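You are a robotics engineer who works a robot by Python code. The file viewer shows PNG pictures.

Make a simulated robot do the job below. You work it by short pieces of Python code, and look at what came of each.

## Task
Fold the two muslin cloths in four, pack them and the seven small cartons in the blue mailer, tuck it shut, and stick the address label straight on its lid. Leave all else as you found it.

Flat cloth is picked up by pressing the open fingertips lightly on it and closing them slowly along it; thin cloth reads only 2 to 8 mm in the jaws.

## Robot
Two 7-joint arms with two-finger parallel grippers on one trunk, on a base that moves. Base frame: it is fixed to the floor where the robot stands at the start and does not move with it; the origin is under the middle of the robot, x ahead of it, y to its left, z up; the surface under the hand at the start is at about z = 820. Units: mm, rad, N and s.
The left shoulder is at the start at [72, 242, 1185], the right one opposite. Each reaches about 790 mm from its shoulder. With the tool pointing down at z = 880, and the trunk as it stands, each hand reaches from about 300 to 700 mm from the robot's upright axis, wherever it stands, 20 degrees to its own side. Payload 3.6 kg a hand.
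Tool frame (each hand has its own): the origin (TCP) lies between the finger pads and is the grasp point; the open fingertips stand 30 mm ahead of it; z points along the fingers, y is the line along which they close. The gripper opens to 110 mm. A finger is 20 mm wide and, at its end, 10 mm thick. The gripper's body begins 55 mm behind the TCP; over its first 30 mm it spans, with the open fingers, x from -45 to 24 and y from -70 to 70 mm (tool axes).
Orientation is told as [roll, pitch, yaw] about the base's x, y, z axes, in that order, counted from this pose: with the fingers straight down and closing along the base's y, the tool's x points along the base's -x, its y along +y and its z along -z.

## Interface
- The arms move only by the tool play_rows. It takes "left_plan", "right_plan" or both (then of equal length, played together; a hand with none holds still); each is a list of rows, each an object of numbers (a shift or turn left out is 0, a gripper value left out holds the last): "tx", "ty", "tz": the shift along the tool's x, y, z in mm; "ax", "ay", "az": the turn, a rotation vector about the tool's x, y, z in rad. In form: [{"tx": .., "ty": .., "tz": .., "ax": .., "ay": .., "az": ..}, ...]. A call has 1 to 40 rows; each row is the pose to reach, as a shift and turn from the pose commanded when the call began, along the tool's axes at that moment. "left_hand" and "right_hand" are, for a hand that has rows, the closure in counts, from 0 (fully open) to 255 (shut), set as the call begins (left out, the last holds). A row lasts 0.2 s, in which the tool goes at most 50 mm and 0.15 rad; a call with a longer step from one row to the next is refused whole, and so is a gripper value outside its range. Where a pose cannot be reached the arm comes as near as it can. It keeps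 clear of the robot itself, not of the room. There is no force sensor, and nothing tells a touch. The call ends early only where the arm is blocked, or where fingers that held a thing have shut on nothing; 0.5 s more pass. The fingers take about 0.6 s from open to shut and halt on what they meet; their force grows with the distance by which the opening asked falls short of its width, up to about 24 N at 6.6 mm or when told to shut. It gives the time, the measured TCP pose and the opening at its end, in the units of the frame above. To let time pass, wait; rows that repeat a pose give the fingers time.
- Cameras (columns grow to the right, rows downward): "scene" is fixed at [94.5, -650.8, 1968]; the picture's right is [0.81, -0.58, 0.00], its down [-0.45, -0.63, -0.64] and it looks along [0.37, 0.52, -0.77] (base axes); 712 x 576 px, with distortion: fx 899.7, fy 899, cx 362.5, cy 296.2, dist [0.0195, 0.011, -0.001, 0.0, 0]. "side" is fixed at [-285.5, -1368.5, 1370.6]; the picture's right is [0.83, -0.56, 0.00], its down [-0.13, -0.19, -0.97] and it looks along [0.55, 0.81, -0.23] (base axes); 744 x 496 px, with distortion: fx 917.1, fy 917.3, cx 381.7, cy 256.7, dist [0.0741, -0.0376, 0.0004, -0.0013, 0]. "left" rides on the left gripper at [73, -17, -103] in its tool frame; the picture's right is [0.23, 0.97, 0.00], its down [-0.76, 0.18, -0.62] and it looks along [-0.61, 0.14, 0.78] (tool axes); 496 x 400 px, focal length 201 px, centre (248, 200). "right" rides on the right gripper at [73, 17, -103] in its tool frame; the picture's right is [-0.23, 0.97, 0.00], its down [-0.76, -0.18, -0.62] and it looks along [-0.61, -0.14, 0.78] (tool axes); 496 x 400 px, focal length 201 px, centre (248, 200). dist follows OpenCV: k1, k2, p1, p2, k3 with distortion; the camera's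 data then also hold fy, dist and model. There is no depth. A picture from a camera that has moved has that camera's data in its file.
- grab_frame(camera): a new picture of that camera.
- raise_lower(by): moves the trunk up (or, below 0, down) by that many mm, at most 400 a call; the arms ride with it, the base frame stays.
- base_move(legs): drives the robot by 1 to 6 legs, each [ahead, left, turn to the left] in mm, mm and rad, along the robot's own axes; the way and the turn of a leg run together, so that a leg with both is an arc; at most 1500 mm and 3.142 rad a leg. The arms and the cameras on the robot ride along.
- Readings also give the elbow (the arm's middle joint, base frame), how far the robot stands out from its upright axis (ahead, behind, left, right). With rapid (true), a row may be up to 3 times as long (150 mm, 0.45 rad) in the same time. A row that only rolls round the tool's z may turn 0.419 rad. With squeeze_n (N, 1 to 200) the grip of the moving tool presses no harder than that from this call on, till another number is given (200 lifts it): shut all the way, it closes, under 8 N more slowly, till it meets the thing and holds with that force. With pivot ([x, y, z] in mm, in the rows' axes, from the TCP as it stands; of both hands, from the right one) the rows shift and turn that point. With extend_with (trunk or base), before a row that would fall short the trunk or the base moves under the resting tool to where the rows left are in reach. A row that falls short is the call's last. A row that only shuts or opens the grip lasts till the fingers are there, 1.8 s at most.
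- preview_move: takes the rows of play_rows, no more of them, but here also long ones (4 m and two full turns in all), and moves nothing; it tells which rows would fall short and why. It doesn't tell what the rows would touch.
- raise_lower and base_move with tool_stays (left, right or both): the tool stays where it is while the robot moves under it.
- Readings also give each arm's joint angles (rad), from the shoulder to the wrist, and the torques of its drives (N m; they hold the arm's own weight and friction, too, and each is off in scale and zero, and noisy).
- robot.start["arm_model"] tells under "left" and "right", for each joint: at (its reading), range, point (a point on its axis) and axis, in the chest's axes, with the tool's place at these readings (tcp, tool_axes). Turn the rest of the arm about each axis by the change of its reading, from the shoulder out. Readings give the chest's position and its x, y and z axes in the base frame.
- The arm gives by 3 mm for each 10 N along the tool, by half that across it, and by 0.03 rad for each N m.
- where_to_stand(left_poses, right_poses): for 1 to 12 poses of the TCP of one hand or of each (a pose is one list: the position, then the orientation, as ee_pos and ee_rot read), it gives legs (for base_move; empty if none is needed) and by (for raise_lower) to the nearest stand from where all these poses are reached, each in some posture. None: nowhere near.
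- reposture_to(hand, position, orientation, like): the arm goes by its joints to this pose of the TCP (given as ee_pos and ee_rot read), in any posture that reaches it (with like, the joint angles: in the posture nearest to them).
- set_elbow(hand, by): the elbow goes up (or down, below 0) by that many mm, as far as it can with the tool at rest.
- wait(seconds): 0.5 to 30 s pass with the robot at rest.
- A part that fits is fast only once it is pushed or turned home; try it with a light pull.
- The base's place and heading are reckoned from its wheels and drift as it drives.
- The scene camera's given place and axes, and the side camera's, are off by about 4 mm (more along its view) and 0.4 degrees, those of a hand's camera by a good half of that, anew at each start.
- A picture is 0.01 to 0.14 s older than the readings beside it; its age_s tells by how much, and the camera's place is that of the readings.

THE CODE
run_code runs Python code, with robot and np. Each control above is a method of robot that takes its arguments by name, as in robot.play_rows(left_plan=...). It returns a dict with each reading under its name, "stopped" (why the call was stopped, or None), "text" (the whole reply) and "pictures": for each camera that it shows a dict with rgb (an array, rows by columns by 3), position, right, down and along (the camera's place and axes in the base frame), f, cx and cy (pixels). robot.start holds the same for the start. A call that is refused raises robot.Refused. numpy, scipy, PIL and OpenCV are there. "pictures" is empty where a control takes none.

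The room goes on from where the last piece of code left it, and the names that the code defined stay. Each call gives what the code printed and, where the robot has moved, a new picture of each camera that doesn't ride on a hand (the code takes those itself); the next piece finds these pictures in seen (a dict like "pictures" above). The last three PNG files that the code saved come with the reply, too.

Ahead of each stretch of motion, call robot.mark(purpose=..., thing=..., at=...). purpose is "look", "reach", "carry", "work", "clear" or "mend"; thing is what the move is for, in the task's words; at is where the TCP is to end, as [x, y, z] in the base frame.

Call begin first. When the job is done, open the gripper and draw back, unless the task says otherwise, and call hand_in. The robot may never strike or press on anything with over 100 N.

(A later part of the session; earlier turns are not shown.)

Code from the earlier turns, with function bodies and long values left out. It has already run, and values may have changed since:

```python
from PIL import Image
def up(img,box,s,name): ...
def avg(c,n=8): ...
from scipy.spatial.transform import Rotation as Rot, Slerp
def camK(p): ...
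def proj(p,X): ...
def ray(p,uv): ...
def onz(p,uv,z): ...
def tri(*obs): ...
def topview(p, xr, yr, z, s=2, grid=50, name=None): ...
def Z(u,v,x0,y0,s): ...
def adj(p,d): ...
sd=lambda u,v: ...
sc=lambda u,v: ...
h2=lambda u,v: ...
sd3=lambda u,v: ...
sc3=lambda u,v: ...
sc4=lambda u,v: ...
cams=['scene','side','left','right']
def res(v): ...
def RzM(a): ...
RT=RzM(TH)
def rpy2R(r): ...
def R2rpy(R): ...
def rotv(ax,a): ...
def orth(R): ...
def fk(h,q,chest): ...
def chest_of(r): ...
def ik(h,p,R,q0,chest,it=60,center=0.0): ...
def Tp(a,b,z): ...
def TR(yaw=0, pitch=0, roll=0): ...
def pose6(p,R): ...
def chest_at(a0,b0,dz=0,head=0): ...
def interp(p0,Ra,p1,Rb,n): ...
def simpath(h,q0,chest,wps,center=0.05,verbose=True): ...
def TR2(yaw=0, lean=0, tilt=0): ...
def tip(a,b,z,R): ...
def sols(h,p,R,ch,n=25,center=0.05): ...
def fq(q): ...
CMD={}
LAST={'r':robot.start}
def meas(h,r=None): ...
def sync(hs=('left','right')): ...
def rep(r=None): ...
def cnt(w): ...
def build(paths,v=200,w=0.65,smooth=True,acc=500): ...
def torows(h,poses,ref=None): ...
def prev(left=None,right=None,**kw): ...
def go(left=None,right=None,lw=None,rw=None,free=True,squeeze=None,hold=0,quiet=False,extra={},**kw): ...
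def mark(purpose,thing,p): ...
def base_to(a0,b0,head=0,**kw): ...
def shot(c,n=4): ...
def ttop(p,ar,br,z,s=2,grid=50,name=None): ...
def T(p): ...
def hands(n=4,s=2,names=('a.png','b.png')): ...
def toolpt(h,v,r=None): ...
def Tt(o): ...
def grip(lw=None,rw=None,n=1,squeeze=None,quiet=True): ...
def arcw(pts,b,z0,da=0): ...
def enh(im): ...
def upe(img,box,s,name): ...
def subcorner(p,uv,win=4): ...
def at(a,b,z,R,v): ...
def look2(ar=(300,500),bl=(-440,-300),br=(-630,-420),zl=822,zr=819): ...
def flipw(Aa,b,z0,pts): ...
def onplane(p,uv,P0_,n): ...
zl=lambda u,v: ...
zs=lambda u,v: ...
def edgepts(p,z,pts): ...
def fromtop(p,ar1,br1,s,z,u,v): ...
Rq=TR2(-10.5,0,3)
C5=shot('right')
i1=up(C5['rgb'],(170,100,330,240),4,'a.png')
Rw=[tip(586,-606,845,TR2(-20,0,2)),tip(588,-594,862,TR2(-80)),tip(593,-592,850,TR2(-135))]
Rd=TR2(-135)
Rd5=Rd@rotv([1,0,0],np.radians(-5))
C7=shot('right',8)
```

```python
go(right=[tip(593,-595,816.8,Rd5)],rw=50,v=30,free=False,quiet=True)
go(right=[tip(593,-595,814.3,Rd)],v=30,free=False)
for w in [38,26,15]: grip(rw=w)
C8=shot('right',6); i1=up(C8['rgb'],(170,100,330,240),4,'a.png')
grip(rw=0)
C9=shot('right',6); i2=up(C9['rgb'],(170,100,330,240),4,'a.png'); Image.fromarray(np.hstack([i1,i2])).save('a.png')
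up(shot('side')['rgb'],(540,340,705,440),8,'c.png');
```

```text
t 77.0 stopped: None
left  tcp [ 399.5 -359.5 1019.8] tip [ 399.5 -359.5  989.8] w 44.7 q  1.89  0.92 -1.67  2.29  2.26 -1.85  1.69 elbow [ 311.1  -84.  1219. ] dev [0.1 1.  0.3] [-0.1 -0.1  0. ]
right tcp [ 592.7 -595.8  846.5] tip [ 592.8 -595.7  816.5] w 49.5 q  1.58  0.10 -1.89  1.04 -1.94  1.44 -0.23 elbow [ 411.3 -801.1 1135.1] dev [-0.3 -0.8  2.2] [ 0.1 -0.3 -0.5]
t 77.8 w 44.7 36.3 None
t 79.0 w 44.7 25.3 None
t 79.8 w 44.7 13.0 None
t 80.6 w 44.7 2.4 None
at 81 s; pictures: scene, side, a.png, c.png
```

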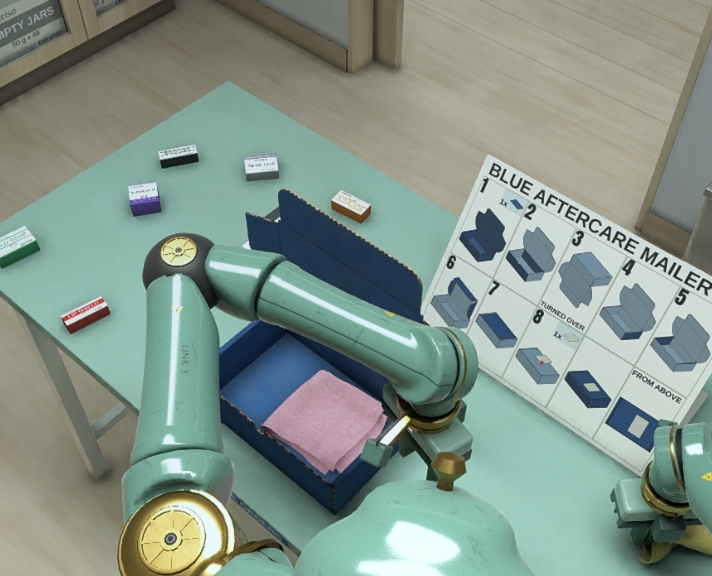

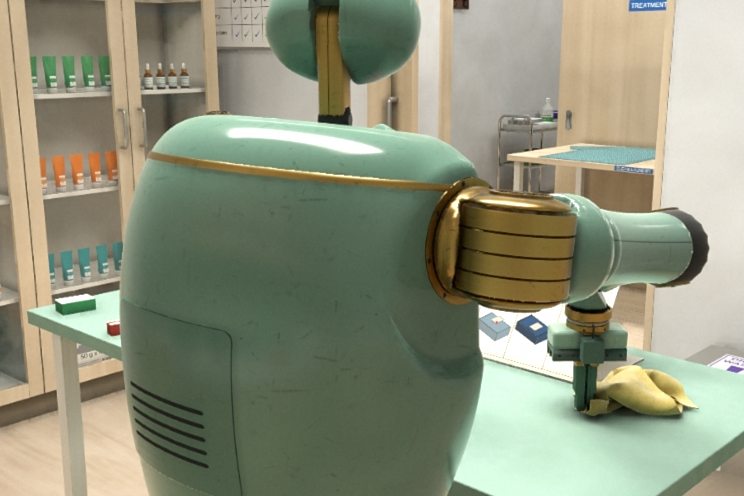

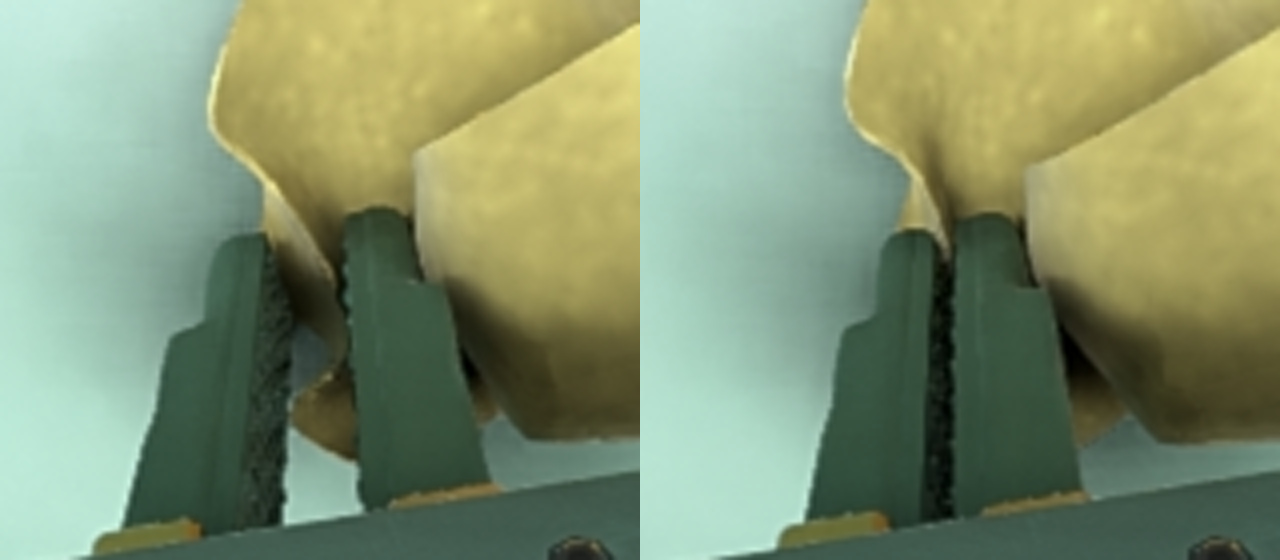

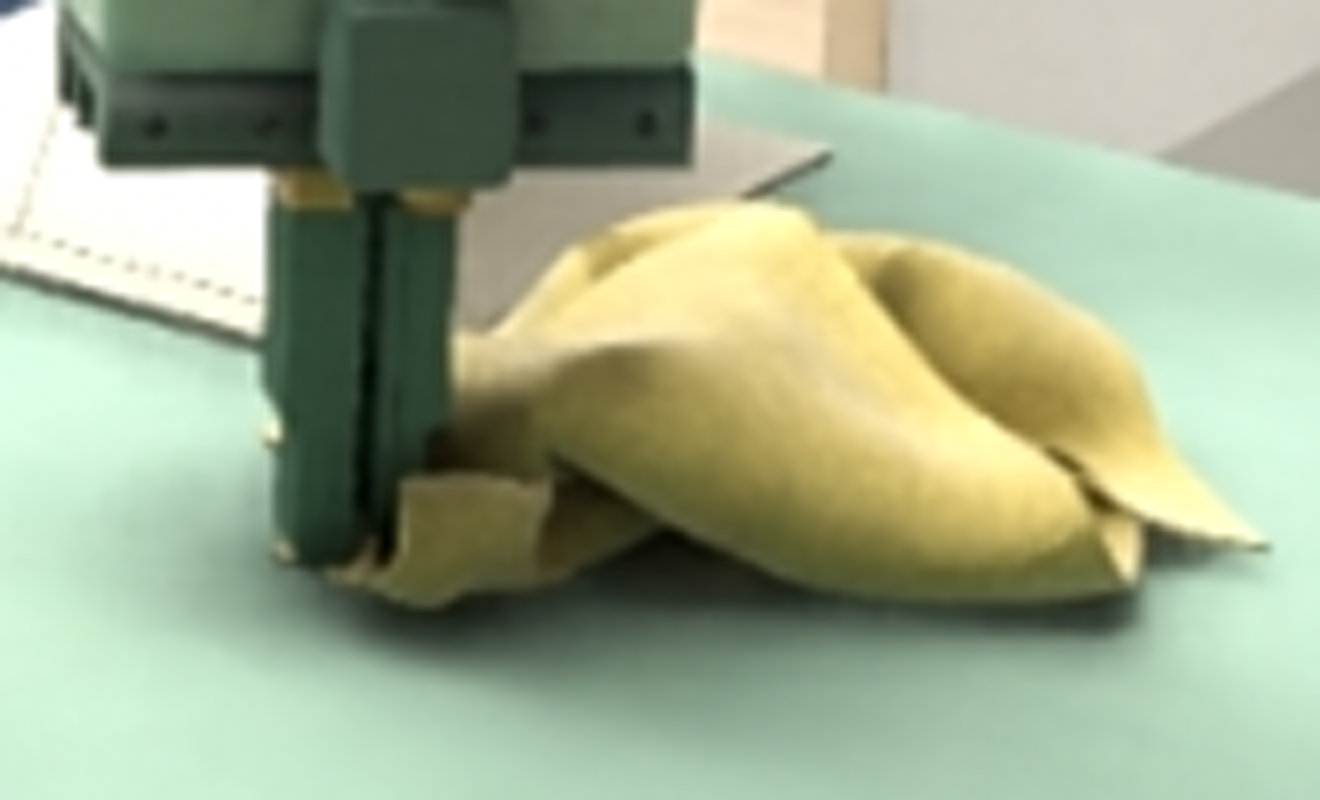

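```python
def Rdir(zdir,xhint):
    z=np.array(zdir,float); z/=np.linalg.norm(z); x=np.array(xhint,float); x-=z*(x@z); x/=np.linalg.norm(x)
    return RT@np.c_[x,np.cross(z,x),z]
Rw=[tip(585,-605,880,Rd),tip(545,-635,1030,TR2(-115,5,-8)),tip(480,-650,1185,TR2(-90,10,-15))]
for nm,RL in [('a',Rdir([.35,-.8,-.5],[0,0,1])),('b',Rdir([.5,-.6,-.6],[0,0,1])),('c',Rdir([.35,-.8,-.5],[0,0,-1]))]:
    Lw=[tip(402,-370,990,TR2(-18)),(Tp(405,-400,1005),interp(np.zeros(3),TR2(-18),np.zeros(3),RL,2)[0][1]),tip(410,-450,975,RL)]
    print(nm,np.degrees(np.linalg.norm(Rot.from_matrix(orth(RL@TR2(-18).T)).as_rotvec()))); prev(Lw,Rw)
    simpath('left',LAST['r']['left_joint angles'],chest_of(LAST['r']),Lw[1:])
```

```text
a 138.4823713829344
rows 22 | left hand would fall short: row 21, 22 (row 21: joint 7 at its end (1 is at the shoulder); short by 2.0 mm and 0.052 rad; another posture of the arm reaches the last pose; with extend_with the robot looks for a place from which the rows are in reach)
left [ 405. -400. 1005.] q  1.58  1.10 -1.51  2.19  2.28 -1.29  2.08 err 0.0 margin 0.33 elbow [ 268.1  -50.8 1165.8] wrist [ 427.9 -292.1 1159.7]
left [ 399.6 -426.1  989.9] q  0.67  1.23 -0.88  2.46  1.39 -0.64  2.98 err 45.1 margin 0.02 elbow [ 180.8  -29.  1087.3] wrist [ 333.7 -274.9 1084.3]
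b 151.19779217860562
rows 24 | left hand would fall short: row 19, 20, 21, 22, 23, 24 (row 19: joint 7 at its end (1 is at the shoulder); short by 3.0 mm and 0.07 rad; the last pose is in reach with the trunk moved by 50.0 mm; with extend_with the robot looks for a place from which the rows are in reach)
left [ 405. -400. 1005.] q  1.63  1.13 -1.55  2.28  2.09 -1.22  2.31 err 0.0 margin 0.23 elbow [ 261.4  -46.2 1173.1] wrist [ 404.1 -298.  1165.3]
left [ 394.8 -431.7  993.3] q  0.12  0.11 -0.02  2.49  1.53 -2.18  2.98 err 141.0 margin 0.02 elbow [ 123.8 -282.8  875.5] wrist [ 325.8 -309.6 1081.2]
c 75.77940680723474
rows 14 | left hand would fall short: row 10 (row 10: joint 4 at its end (1 is at the shoulder); short by 6.0 mm and 0.122 rad; another posture of the arm reaches the last pose; with extend_with the robot looks for a place from which the rows are in reach)
left [ 405. -400. 1005.] q  1.47  1.12 -1.39  2.49  1.63 -1.36  1.08 err 3.2 margin 0.02 elbow [ 259.2  -46.7 1153. ] wrist [ 348.7 -321.6 1168.2]
left [ 399.6 -426.1  989.9] q  1.04  1.29 -1.28  2.46  1.29 -0.50  0.13 err 20.6 margin 0.05 elbow [ 195.1  -23.6 1121.6] wrist [ 333.6 -275.1 1084.4]
at 81 s; pictures: scene, side
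```

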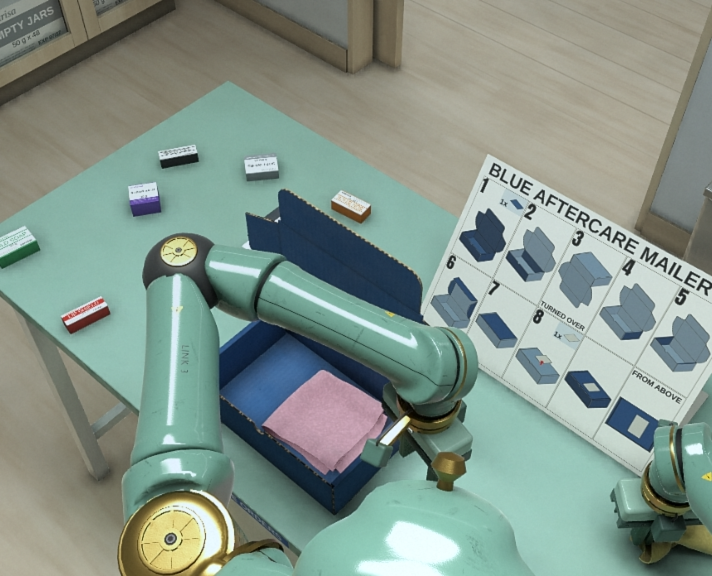

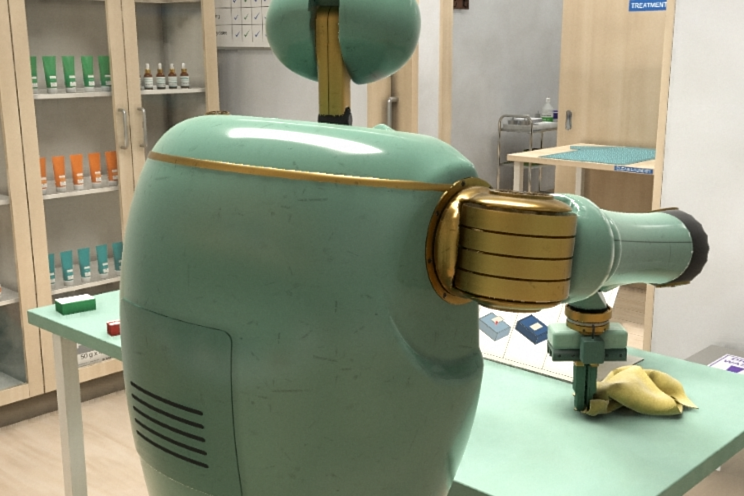

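```python
if prev(right=Rw):
    mark('work','yellow muslin cloth',Rw[-1][0])
    go(right=Rw,v=[100,170,170])
    D1={c:shot(c,6) for c in cams}
    up(D1['side']['rgb'],(470,100,680,440),3.5,'a.png'); up(D1['left']['rgb'],(0,0,300,400),3,'b.png'); up(D1['right']['rgb'],(100,0,400,260),3.5,'c.png');
```

```text
rows 12 | every row is in reach
t 84.1 stopped: None
left  tcp [ 399.7 -359.5 1019.7] tip [ 399.6 -359.6  989.7] w 44.7 q  1.89  0.92 -1.67  2.29  2.26 -1.85  1.69 elbow [ 311.1  -84.  1219. ] dev [0.3 1.  0.2] [-0.1  0.   0. ]
right tcp [ 469.8 -654.6 1213.9] tip [ 477.5 -649.4 1185.4] w 2.4 q  2.33  0.62 -1.61  1.90 -1.75  1.77 -0.82 elbow [ 325.4 -955.7 1341. ] dev [-2.6  0.7  0.4] [-0.1 -0.1 -0.4]
at 89 s; pictures: scene, side, a.png, b.png, c.png
```

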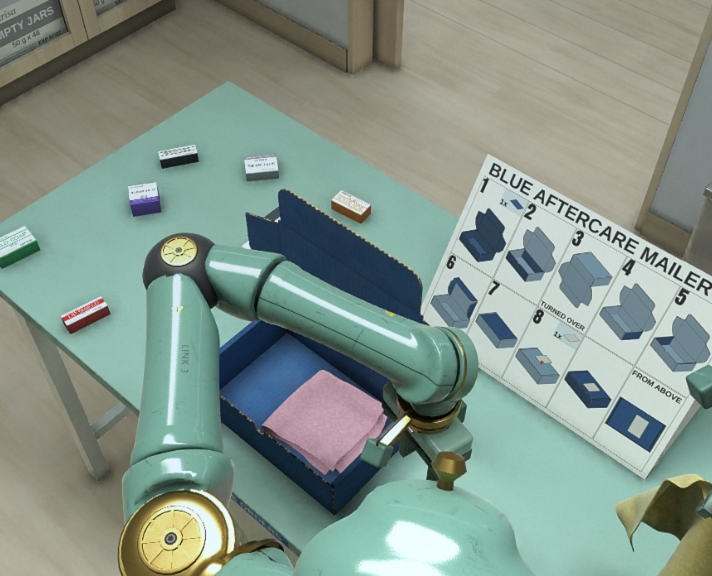

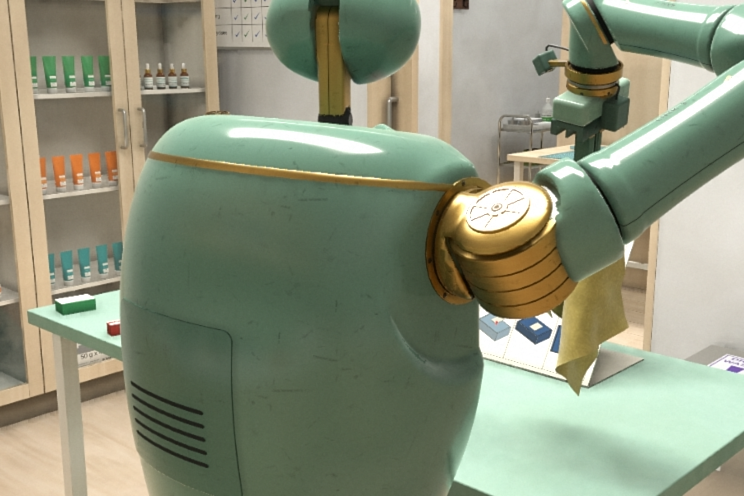

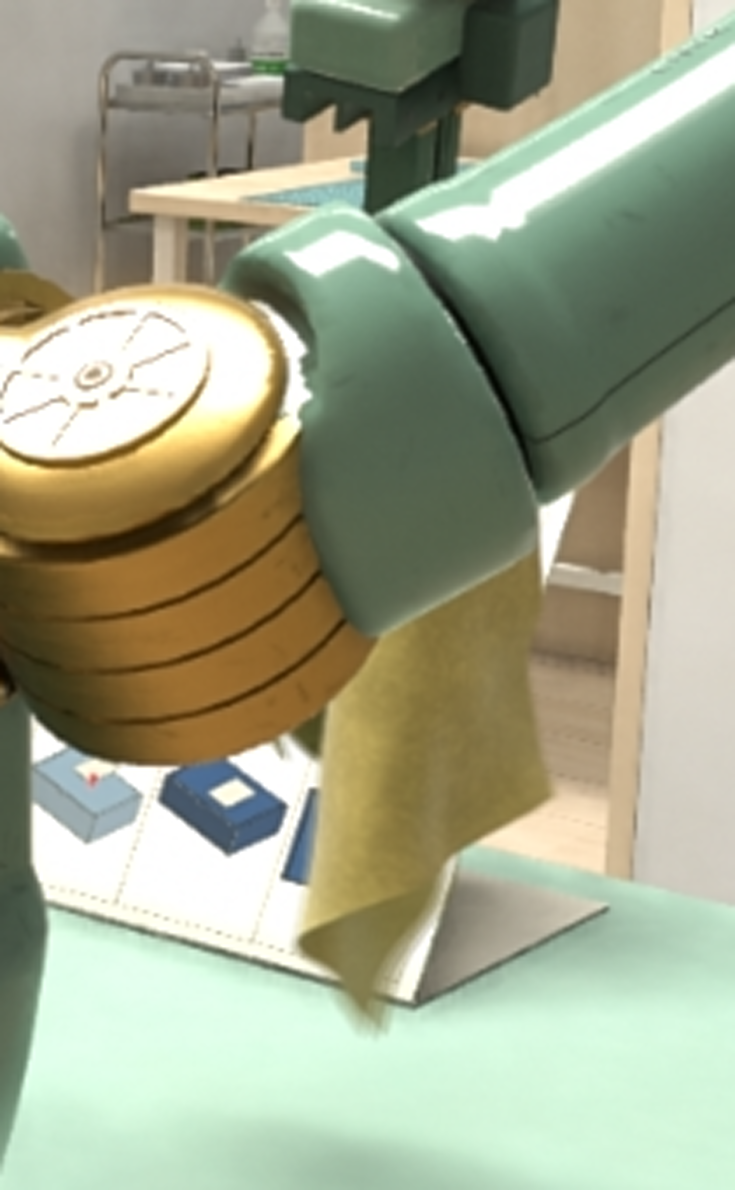

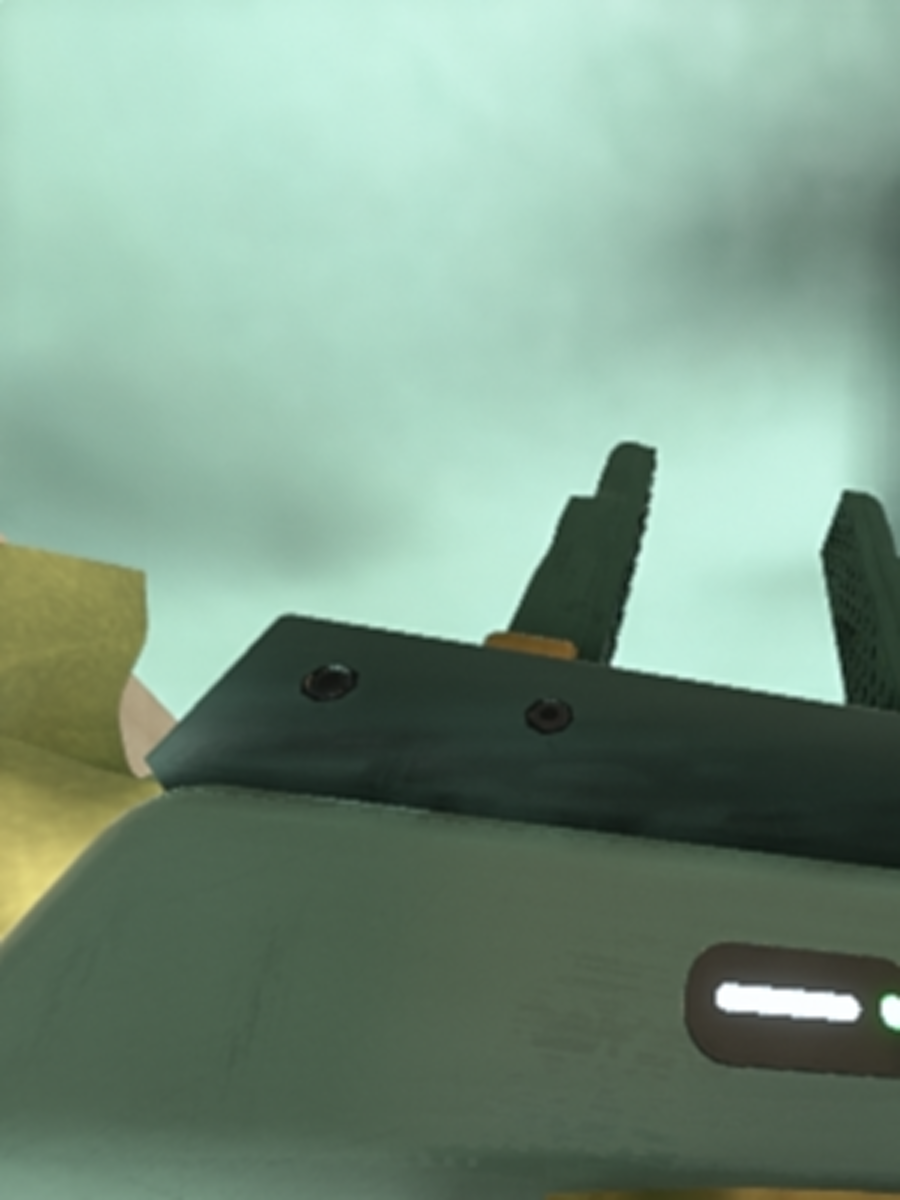

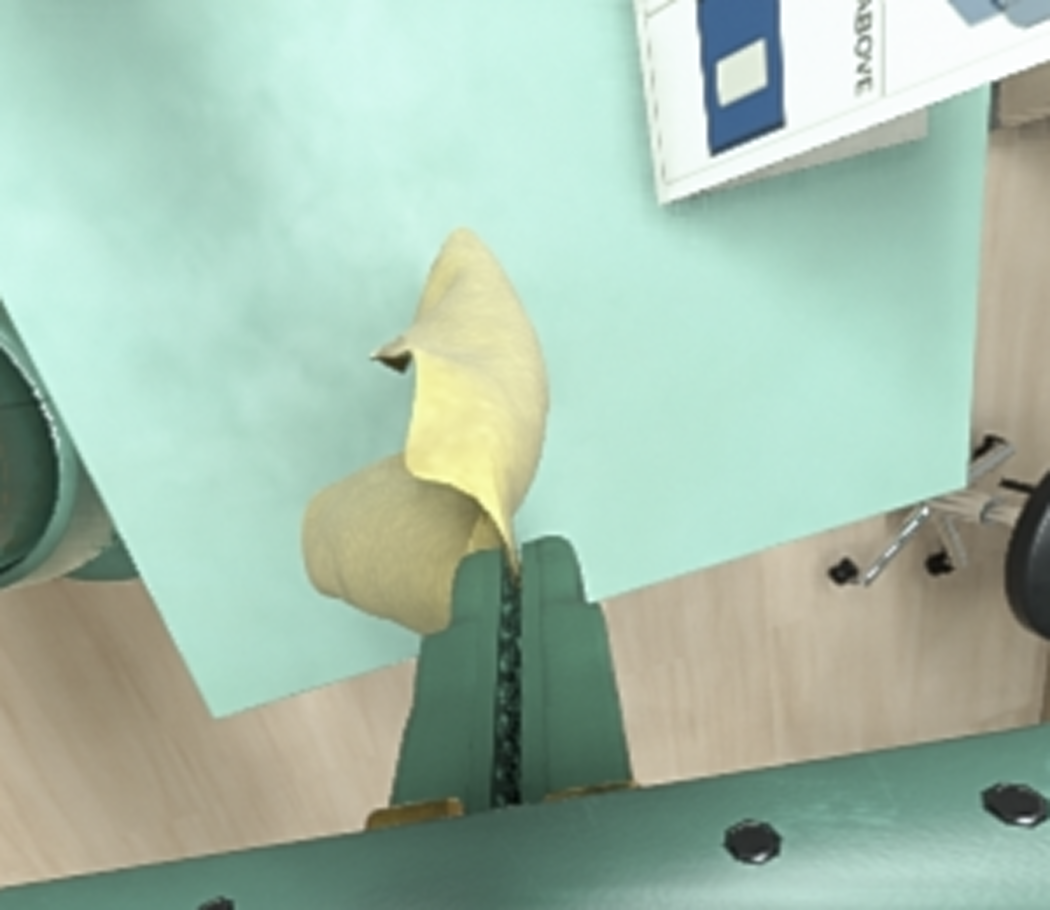

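```python
D1={c:shot(c,4) for c in cams}
upe(D1['side']['rgb'],(530,270,640,400),8,'a.png'); upe(D1['scene']['rgb'],(600,455,712,576),9,'b.png'); upe(D1['right']['rgb'],(175,50,285,190),8,'c.png');
print(robot.grab_frame(camera='side')['text'][:300])
```

```text
taken
at 89 s; pictures: a.png, b.png, c.png
```

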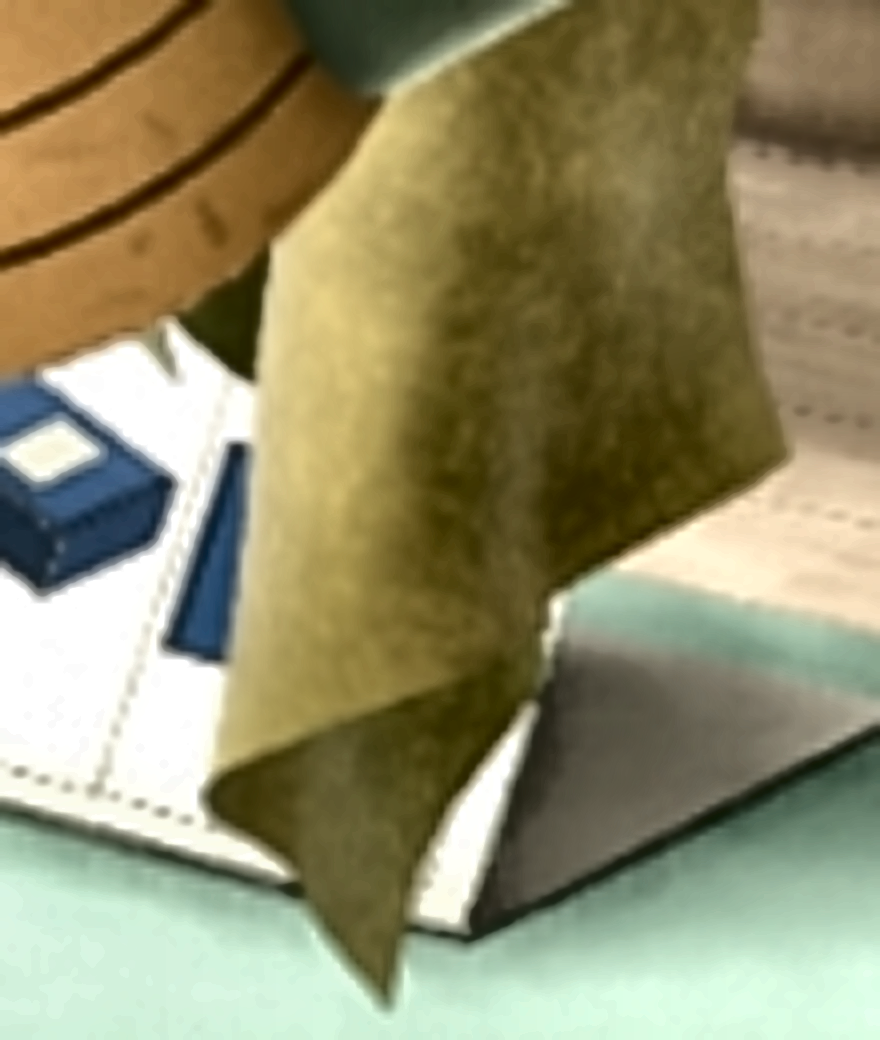

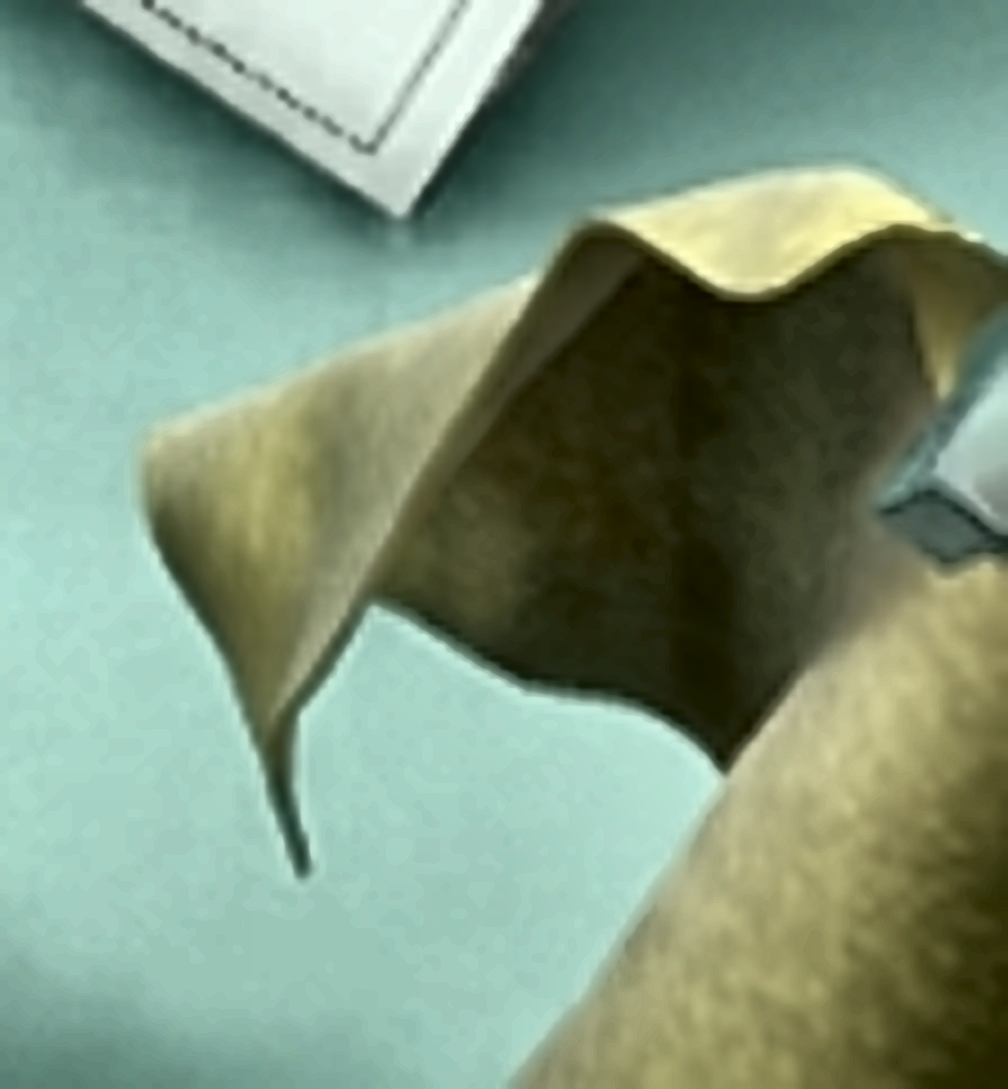

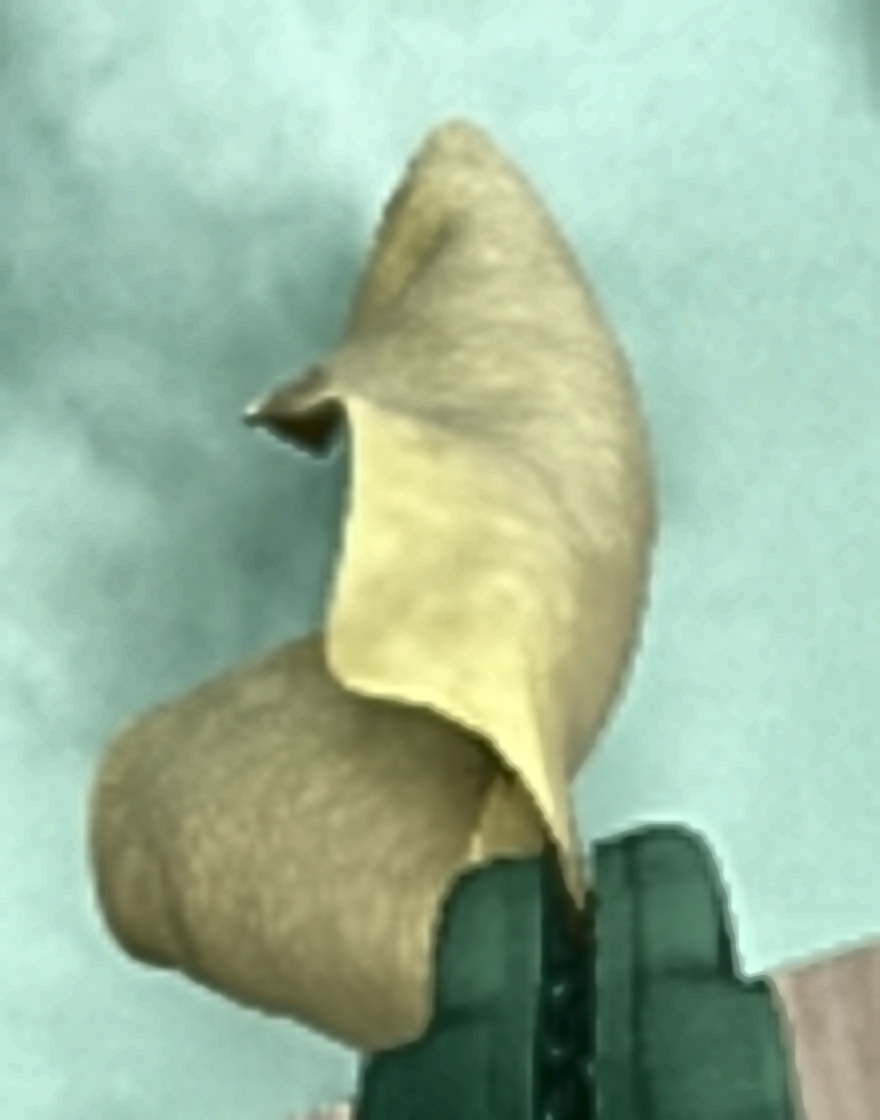

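```python
zs=lambda u,v:Z(u,v,530,270,8); zc=lambda u,v:Z(u,v,600,455,9); zr=lambda u,v:Z(u,v,175,50,8)
print('B',Tt(tri((D1['side'],zs(178,383)),(D1['scene'],zc(303,878)))),Tt(tri((D1['side'],zs(178,383)),(D1['right'],zr(245,415)))),Tt(tri((D1['scene'],zc(303,878)),(D1['right'],zr(245,415)))))
def curve3d(pA,ptsA,pB,ptsB):
    B=np.array(ptsB,float); t=np.linspace(0,len(B)-1,40*len(B)); Bd=np.c_[np.interp(t,np.arange(len(B)),B[:,0]),np.interp(t,np.arange(len(B)),B[:,1])]
    for a in ptsA:
        rs=[tri((pA,a),(pB,b)) for b in Bd]; e=np.array([r[1][0] for r in rs]); i=e.argmin(); print(T(rs[i][0]),'%.1f'%e[i],'%.2f'%t[i])
print('edge AB'); curve3d(D1['scene'],[zc(*x) for x in [(290,790),(297,715),(370,600),(450,440),(540,280),(600,222),(745,295)]],D1['right'],[zr(*x) for x in [(245,415),(290,420),(340,400),(352,450),(340,570),(328,660),(350,690),(430,705),(500,760),(550,840)]])
print('edge BC'); curve3d(D1['scene'],[zc(*x) for x in [(265,760),(220,650),(160,550),(143,470)]],D1['right'],[zr(*x) for x in [(245,415),(290,380),(330,360),(355,310),(385,215),(440,125),(465,120)]])
print('D',T(onz(D1['side'],zs(790,455),950)),'C',Tt(tri((D1['side'],zs(388,1010)),(D1['left'],Z(145,570,0,0,3)))))
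```

```text
B (array([ 476.2, -607.6,  993.1]), array([0.3, 0.3])) (array([ 470.9, -604.1,  994. ]), array([6.1, 6.1])) (array([ 467.6, -603.5, 1008. ]), array([4.5, 4.5]))
edge AB
[ 473.2 -601.3 1014.8] 0.0 0.86
[ 466.1 -598.9 1043.9] 0.4 0.00
[ 465.1 -599.5 1078.2] 0.0 0.00
[ 463.8 -599.3 1120.4] 0.5 0.00
[ 462.5 -599.5 1160.8] 0.6 0.00
[ 465.  -601.1 1173.3] 0.0 0.79
[ 464.1 -617.4 1178.6] 0.0 4.58
edge BC
[ 472.1 -597.2 1019.3] 0.0 0.58
[ 494.8 -583.8  995.2] 0.0 3.27
[ 507.2 -570.1  985.6] 0.0 4.30
[ 517.  -562.2  983.2] 0.0 4.99
D [ 637.  -640.9  950. ] C (array([ 484.1, -650.6,  886.5]), array([0.2, 0.2]))
at 89 s; pictures: none, as the robot has not moved
```

```python
Rr=RzM(np.radians(-55))@TR2(-90,10,-15)
hd=np.radians(-30); pt=np.radians(18)
zd=np.array([np.cos(hd)*np.cos(pt),np.sin(hd)*np.cos(pt),-np.sin(pt)])
RL=Rdir(zd,[0,0,-1])
Bp=np.array([532,-665,1003.])
pre=Bp-65*zd
mid=interp(np.zeros(3),CMD['left'][1],np.zeros(3),RL,2)[0][1]
Lw=[tip(450,-500,985,mid),tip(*pre,RL)]
Rw=[tip(492,-675,1185,RzM(np.radians(-32))@TR2(-90,10,-15)),tip(500,-690,1185,Rr)]
prev(Lw,Rw)
simpath('left',LAST['r']['left_joint angles'],chest_of(LAST['r']),Lw+[tip(*(Bp+20*zd),RL),tip(470,-520,1080,interp(np.zeros(3),RL,np.zeros(3),TR2(-90,-15),2)[0][1]),tip(400,-440,1100,TR2(-90,-15))]);
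```

```text
rows 12 | every row is in reach
left [ 434.1 -492.3 1009.3] q  1.65  0.62 -1.60  2.43  1.39 -1.73  2.00 err 0.0 margin 0.09 elbow [ 371.7 -156.7 1166.6] wrist [ 333.6 -443.7 1163. ]
left [ 453.8 -619.8 1032.4] q  1.19  0.29 -1.51  2.28  0.45 -1.79  1.84 err 0.0 margin 0.24 elbow [ 368.8 -255.1 1033.1] wrist [ 297.2 -529.5 1091.1]
left [ 523.8 -660.2 1006.1] q  1.04  0.17 -1.34  1.94  0.28 -1.44  1.53 err 0.0 margin 0.57 elbow [ 350.7 -288.9  997.3] wrist [ 367.3 -569.9 1064.9]
left [ 457.1 -503.6 1101.6] q  1.50  0.73 -1.14  2.33  1.63 -1.52  0.91 err 0.0 margin 0.18 elbow [ 349.  -126.6 1145.8] wrist [ 375.6 -399.7 1238.2]
left [ 400.  -432.2 1129. ] q  1.94  0.81 -1.37  2.18  2.53 -1.83  0.43 err 0.0 margin 0.33 elbow [ 331.7 -110.1 1244.7] wrist [ 400.1 -383.2 1312.5]
at 89 s; pictures: scene, side
```

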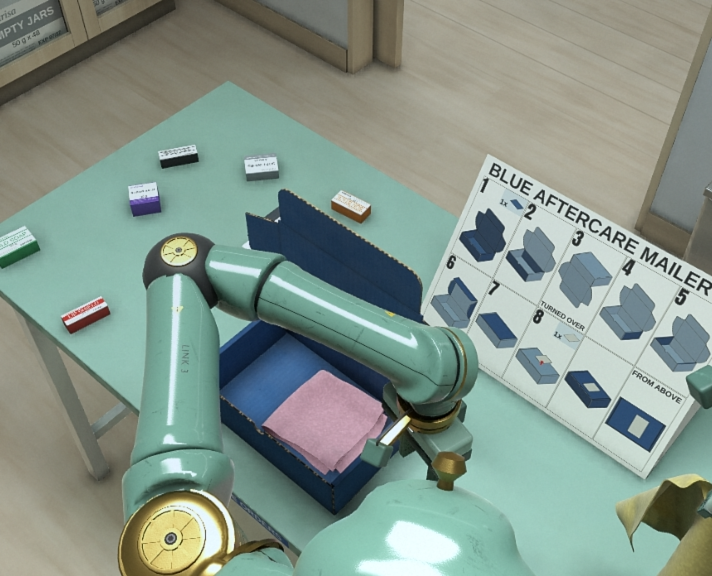

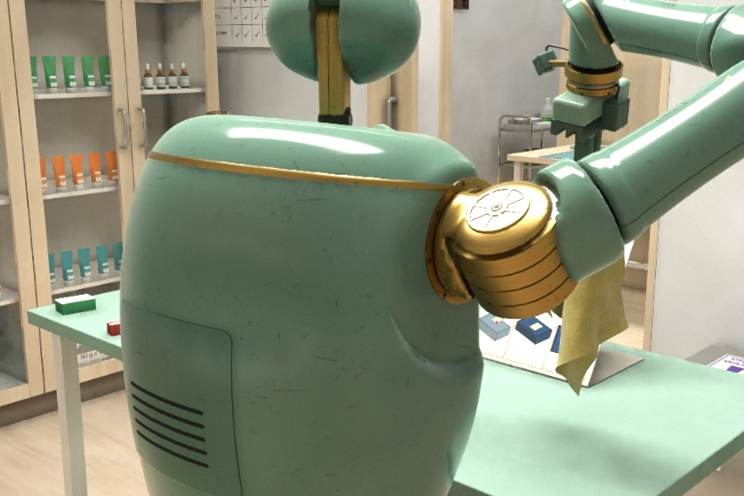

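```python
pre=Bp-88*zd
Lw=[tip(450,-500,985,mid),tip(*pre,RL)]
if prev(Lw,Rw):
    mark('reach','yellow muslin cloth',tip(*(Bp+15*zd),RL)[0])
    go(Lw,Rw,lw=40,v=170,w=.55)
    D2={c:shot(c,2) for c in cams}
    D2={c:shot(c,3) for c in cams}
    up(D2['left']['rgb'],(100,0,400,260),4,'a.png'); upe(D2['side']['rgb'],(540,260,680,410),7,'b.png'); upe(D2['right']['rgb'],(175,50,285,190),8,'c.png');
```

```text
rows 12 | every row is in reach
t 91.8 stopped: None
left  tcp [ 434.  -608.4 1040.2] tip [ 458.6 -622.7 1030.9] w 39.6 q  1.53  0.27 -1.78  2.37  0.62 -1.92  2.24 elbow [ 403.2 -258.4 1121.9] dev [-0.9  0.5  0.7] [ 0.2  0.  -0.2]
right tcp [ 491.7 -686.9 1213.8] tip [ 500.4 -690.1 1185.3] w 2.4 q  2.41  0.53 -1.73  1.82 -1.93  2.00 -0.06 elbow [ 324.8 -931.8 1363. ] dev [ 0.3 -0.2  0.3] [ 0.  -0.2  0.2]
at 93 s; pictures: scene, side, a.png, b.png, c.png
```

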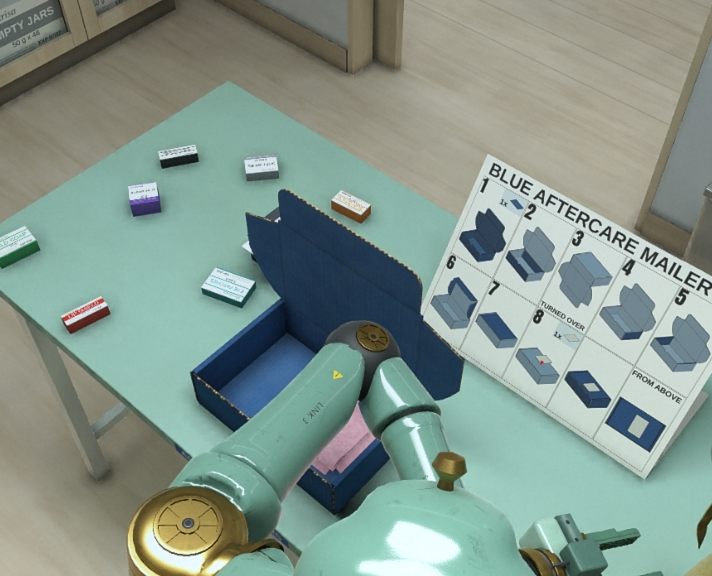

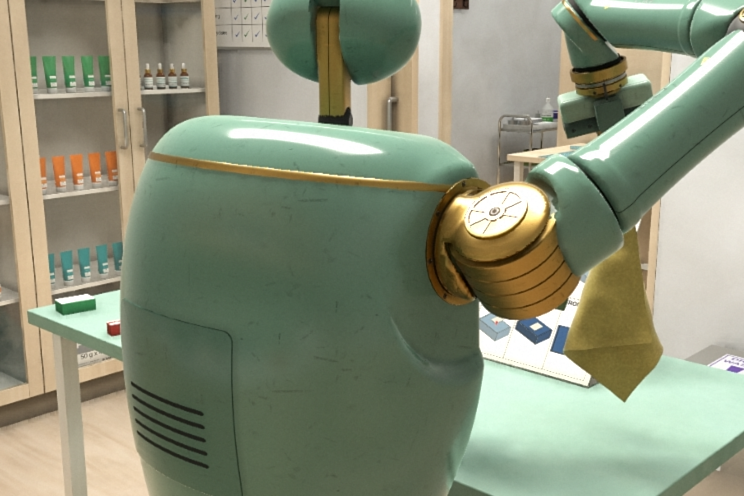

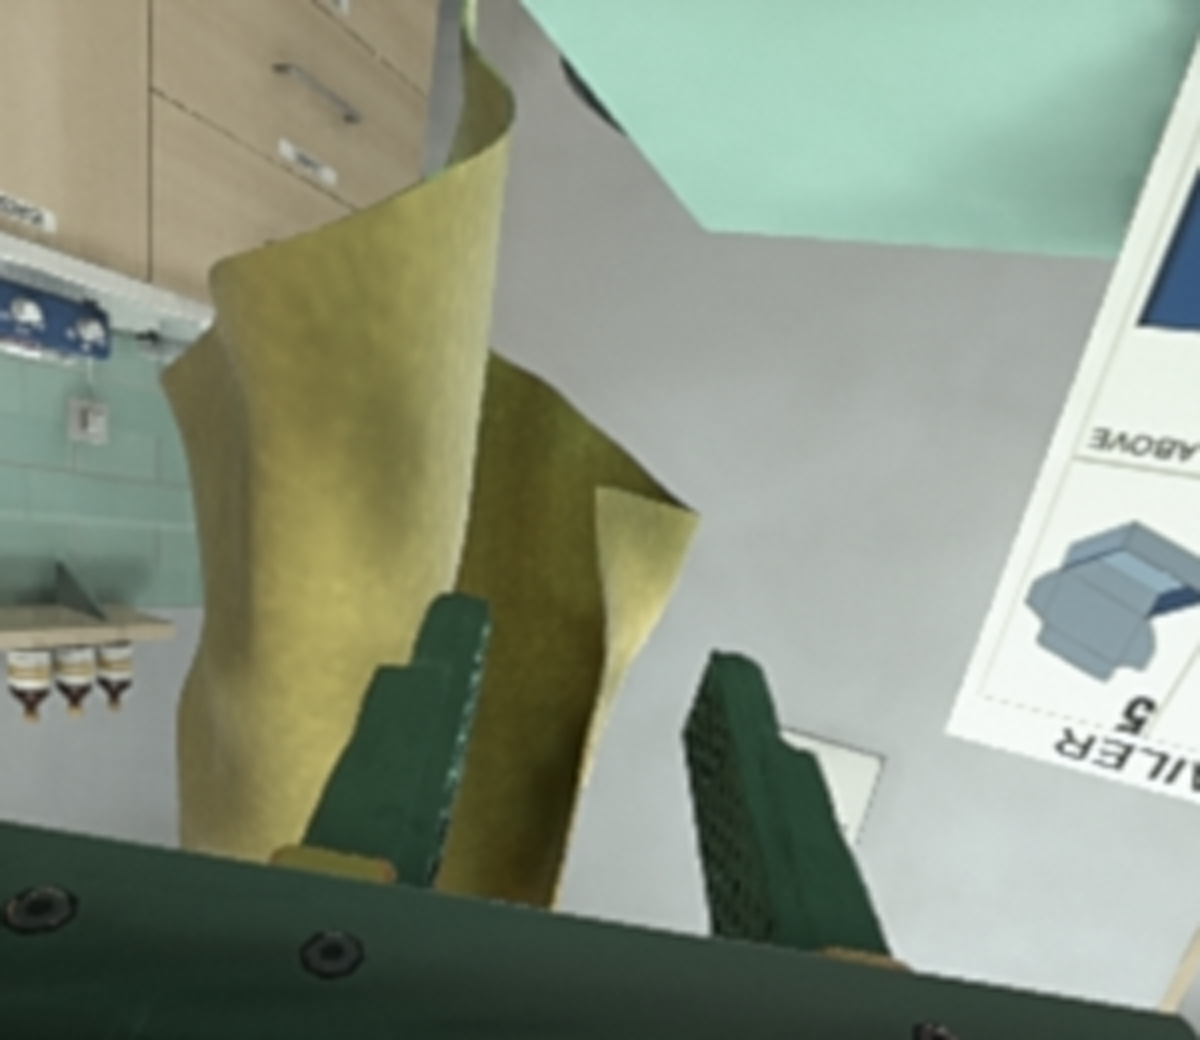

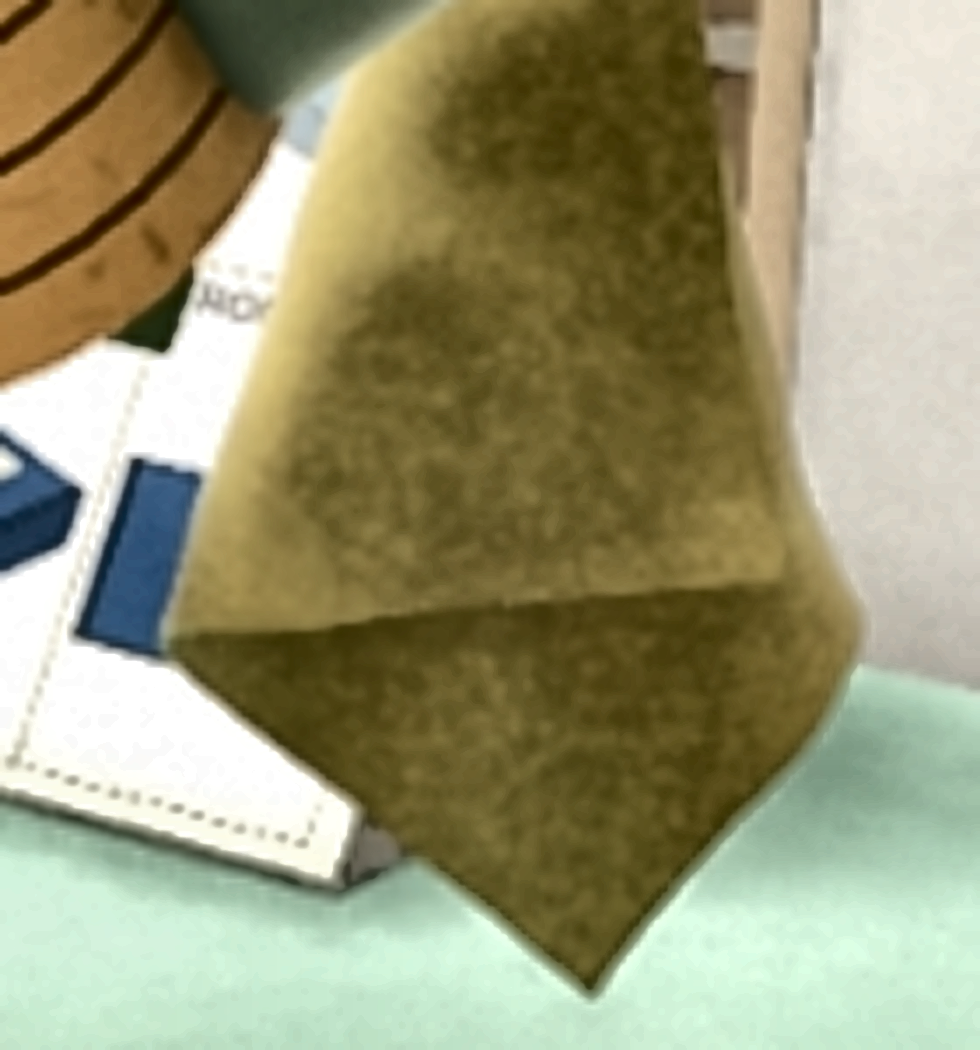

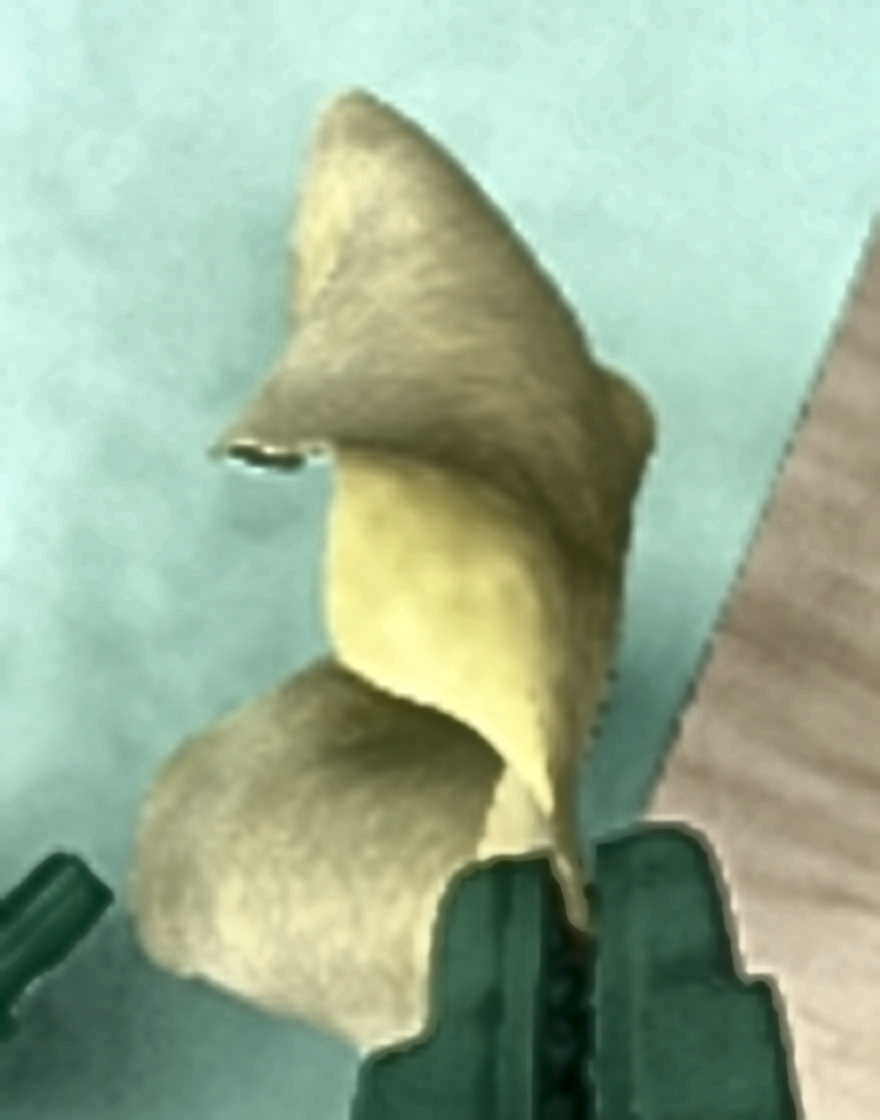

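```python
D2={c:shot(c,3) for c in cams}
i1=upe(D2['scene']['rgb'],(662,480,712,576),9,'a.png'); i2=upe(D2['left']['rgb'],(210,90,306,186),9,'a.png'); i3=upe(D2['right']['rgb'],(185,60,235,156),9,'a.png')
Image.fromarray(np.hstack([i1,i2,i3])).save('a.png')
uL=Z(597,487,100,0,4)
p,R=meas('left')
for c,uv in [('scene',(704,549)),('right',zr(300,462)),('right',zr(212,452))]:
    X,e=tri((D2['left'],uL),(D2[c],uv)); C,v=ray(D2['left'],uL); X=C+v*((X-C)@v); print(c,T(X),e,R.T@(X-p))
```

```text
scene [ 530.6 -665.2  996.6] [0.1 0.1] [  6.6  -0.6 120.1]
right [ 531.2 -665.5  996.6] [1.1 1.1] [  6.4  -0.5 120.7]
right [ 521.6 -660.8  996.9] [7. 7.] [  9.5  -1.3 110.6]
at 93 s; pictures: a.png
```

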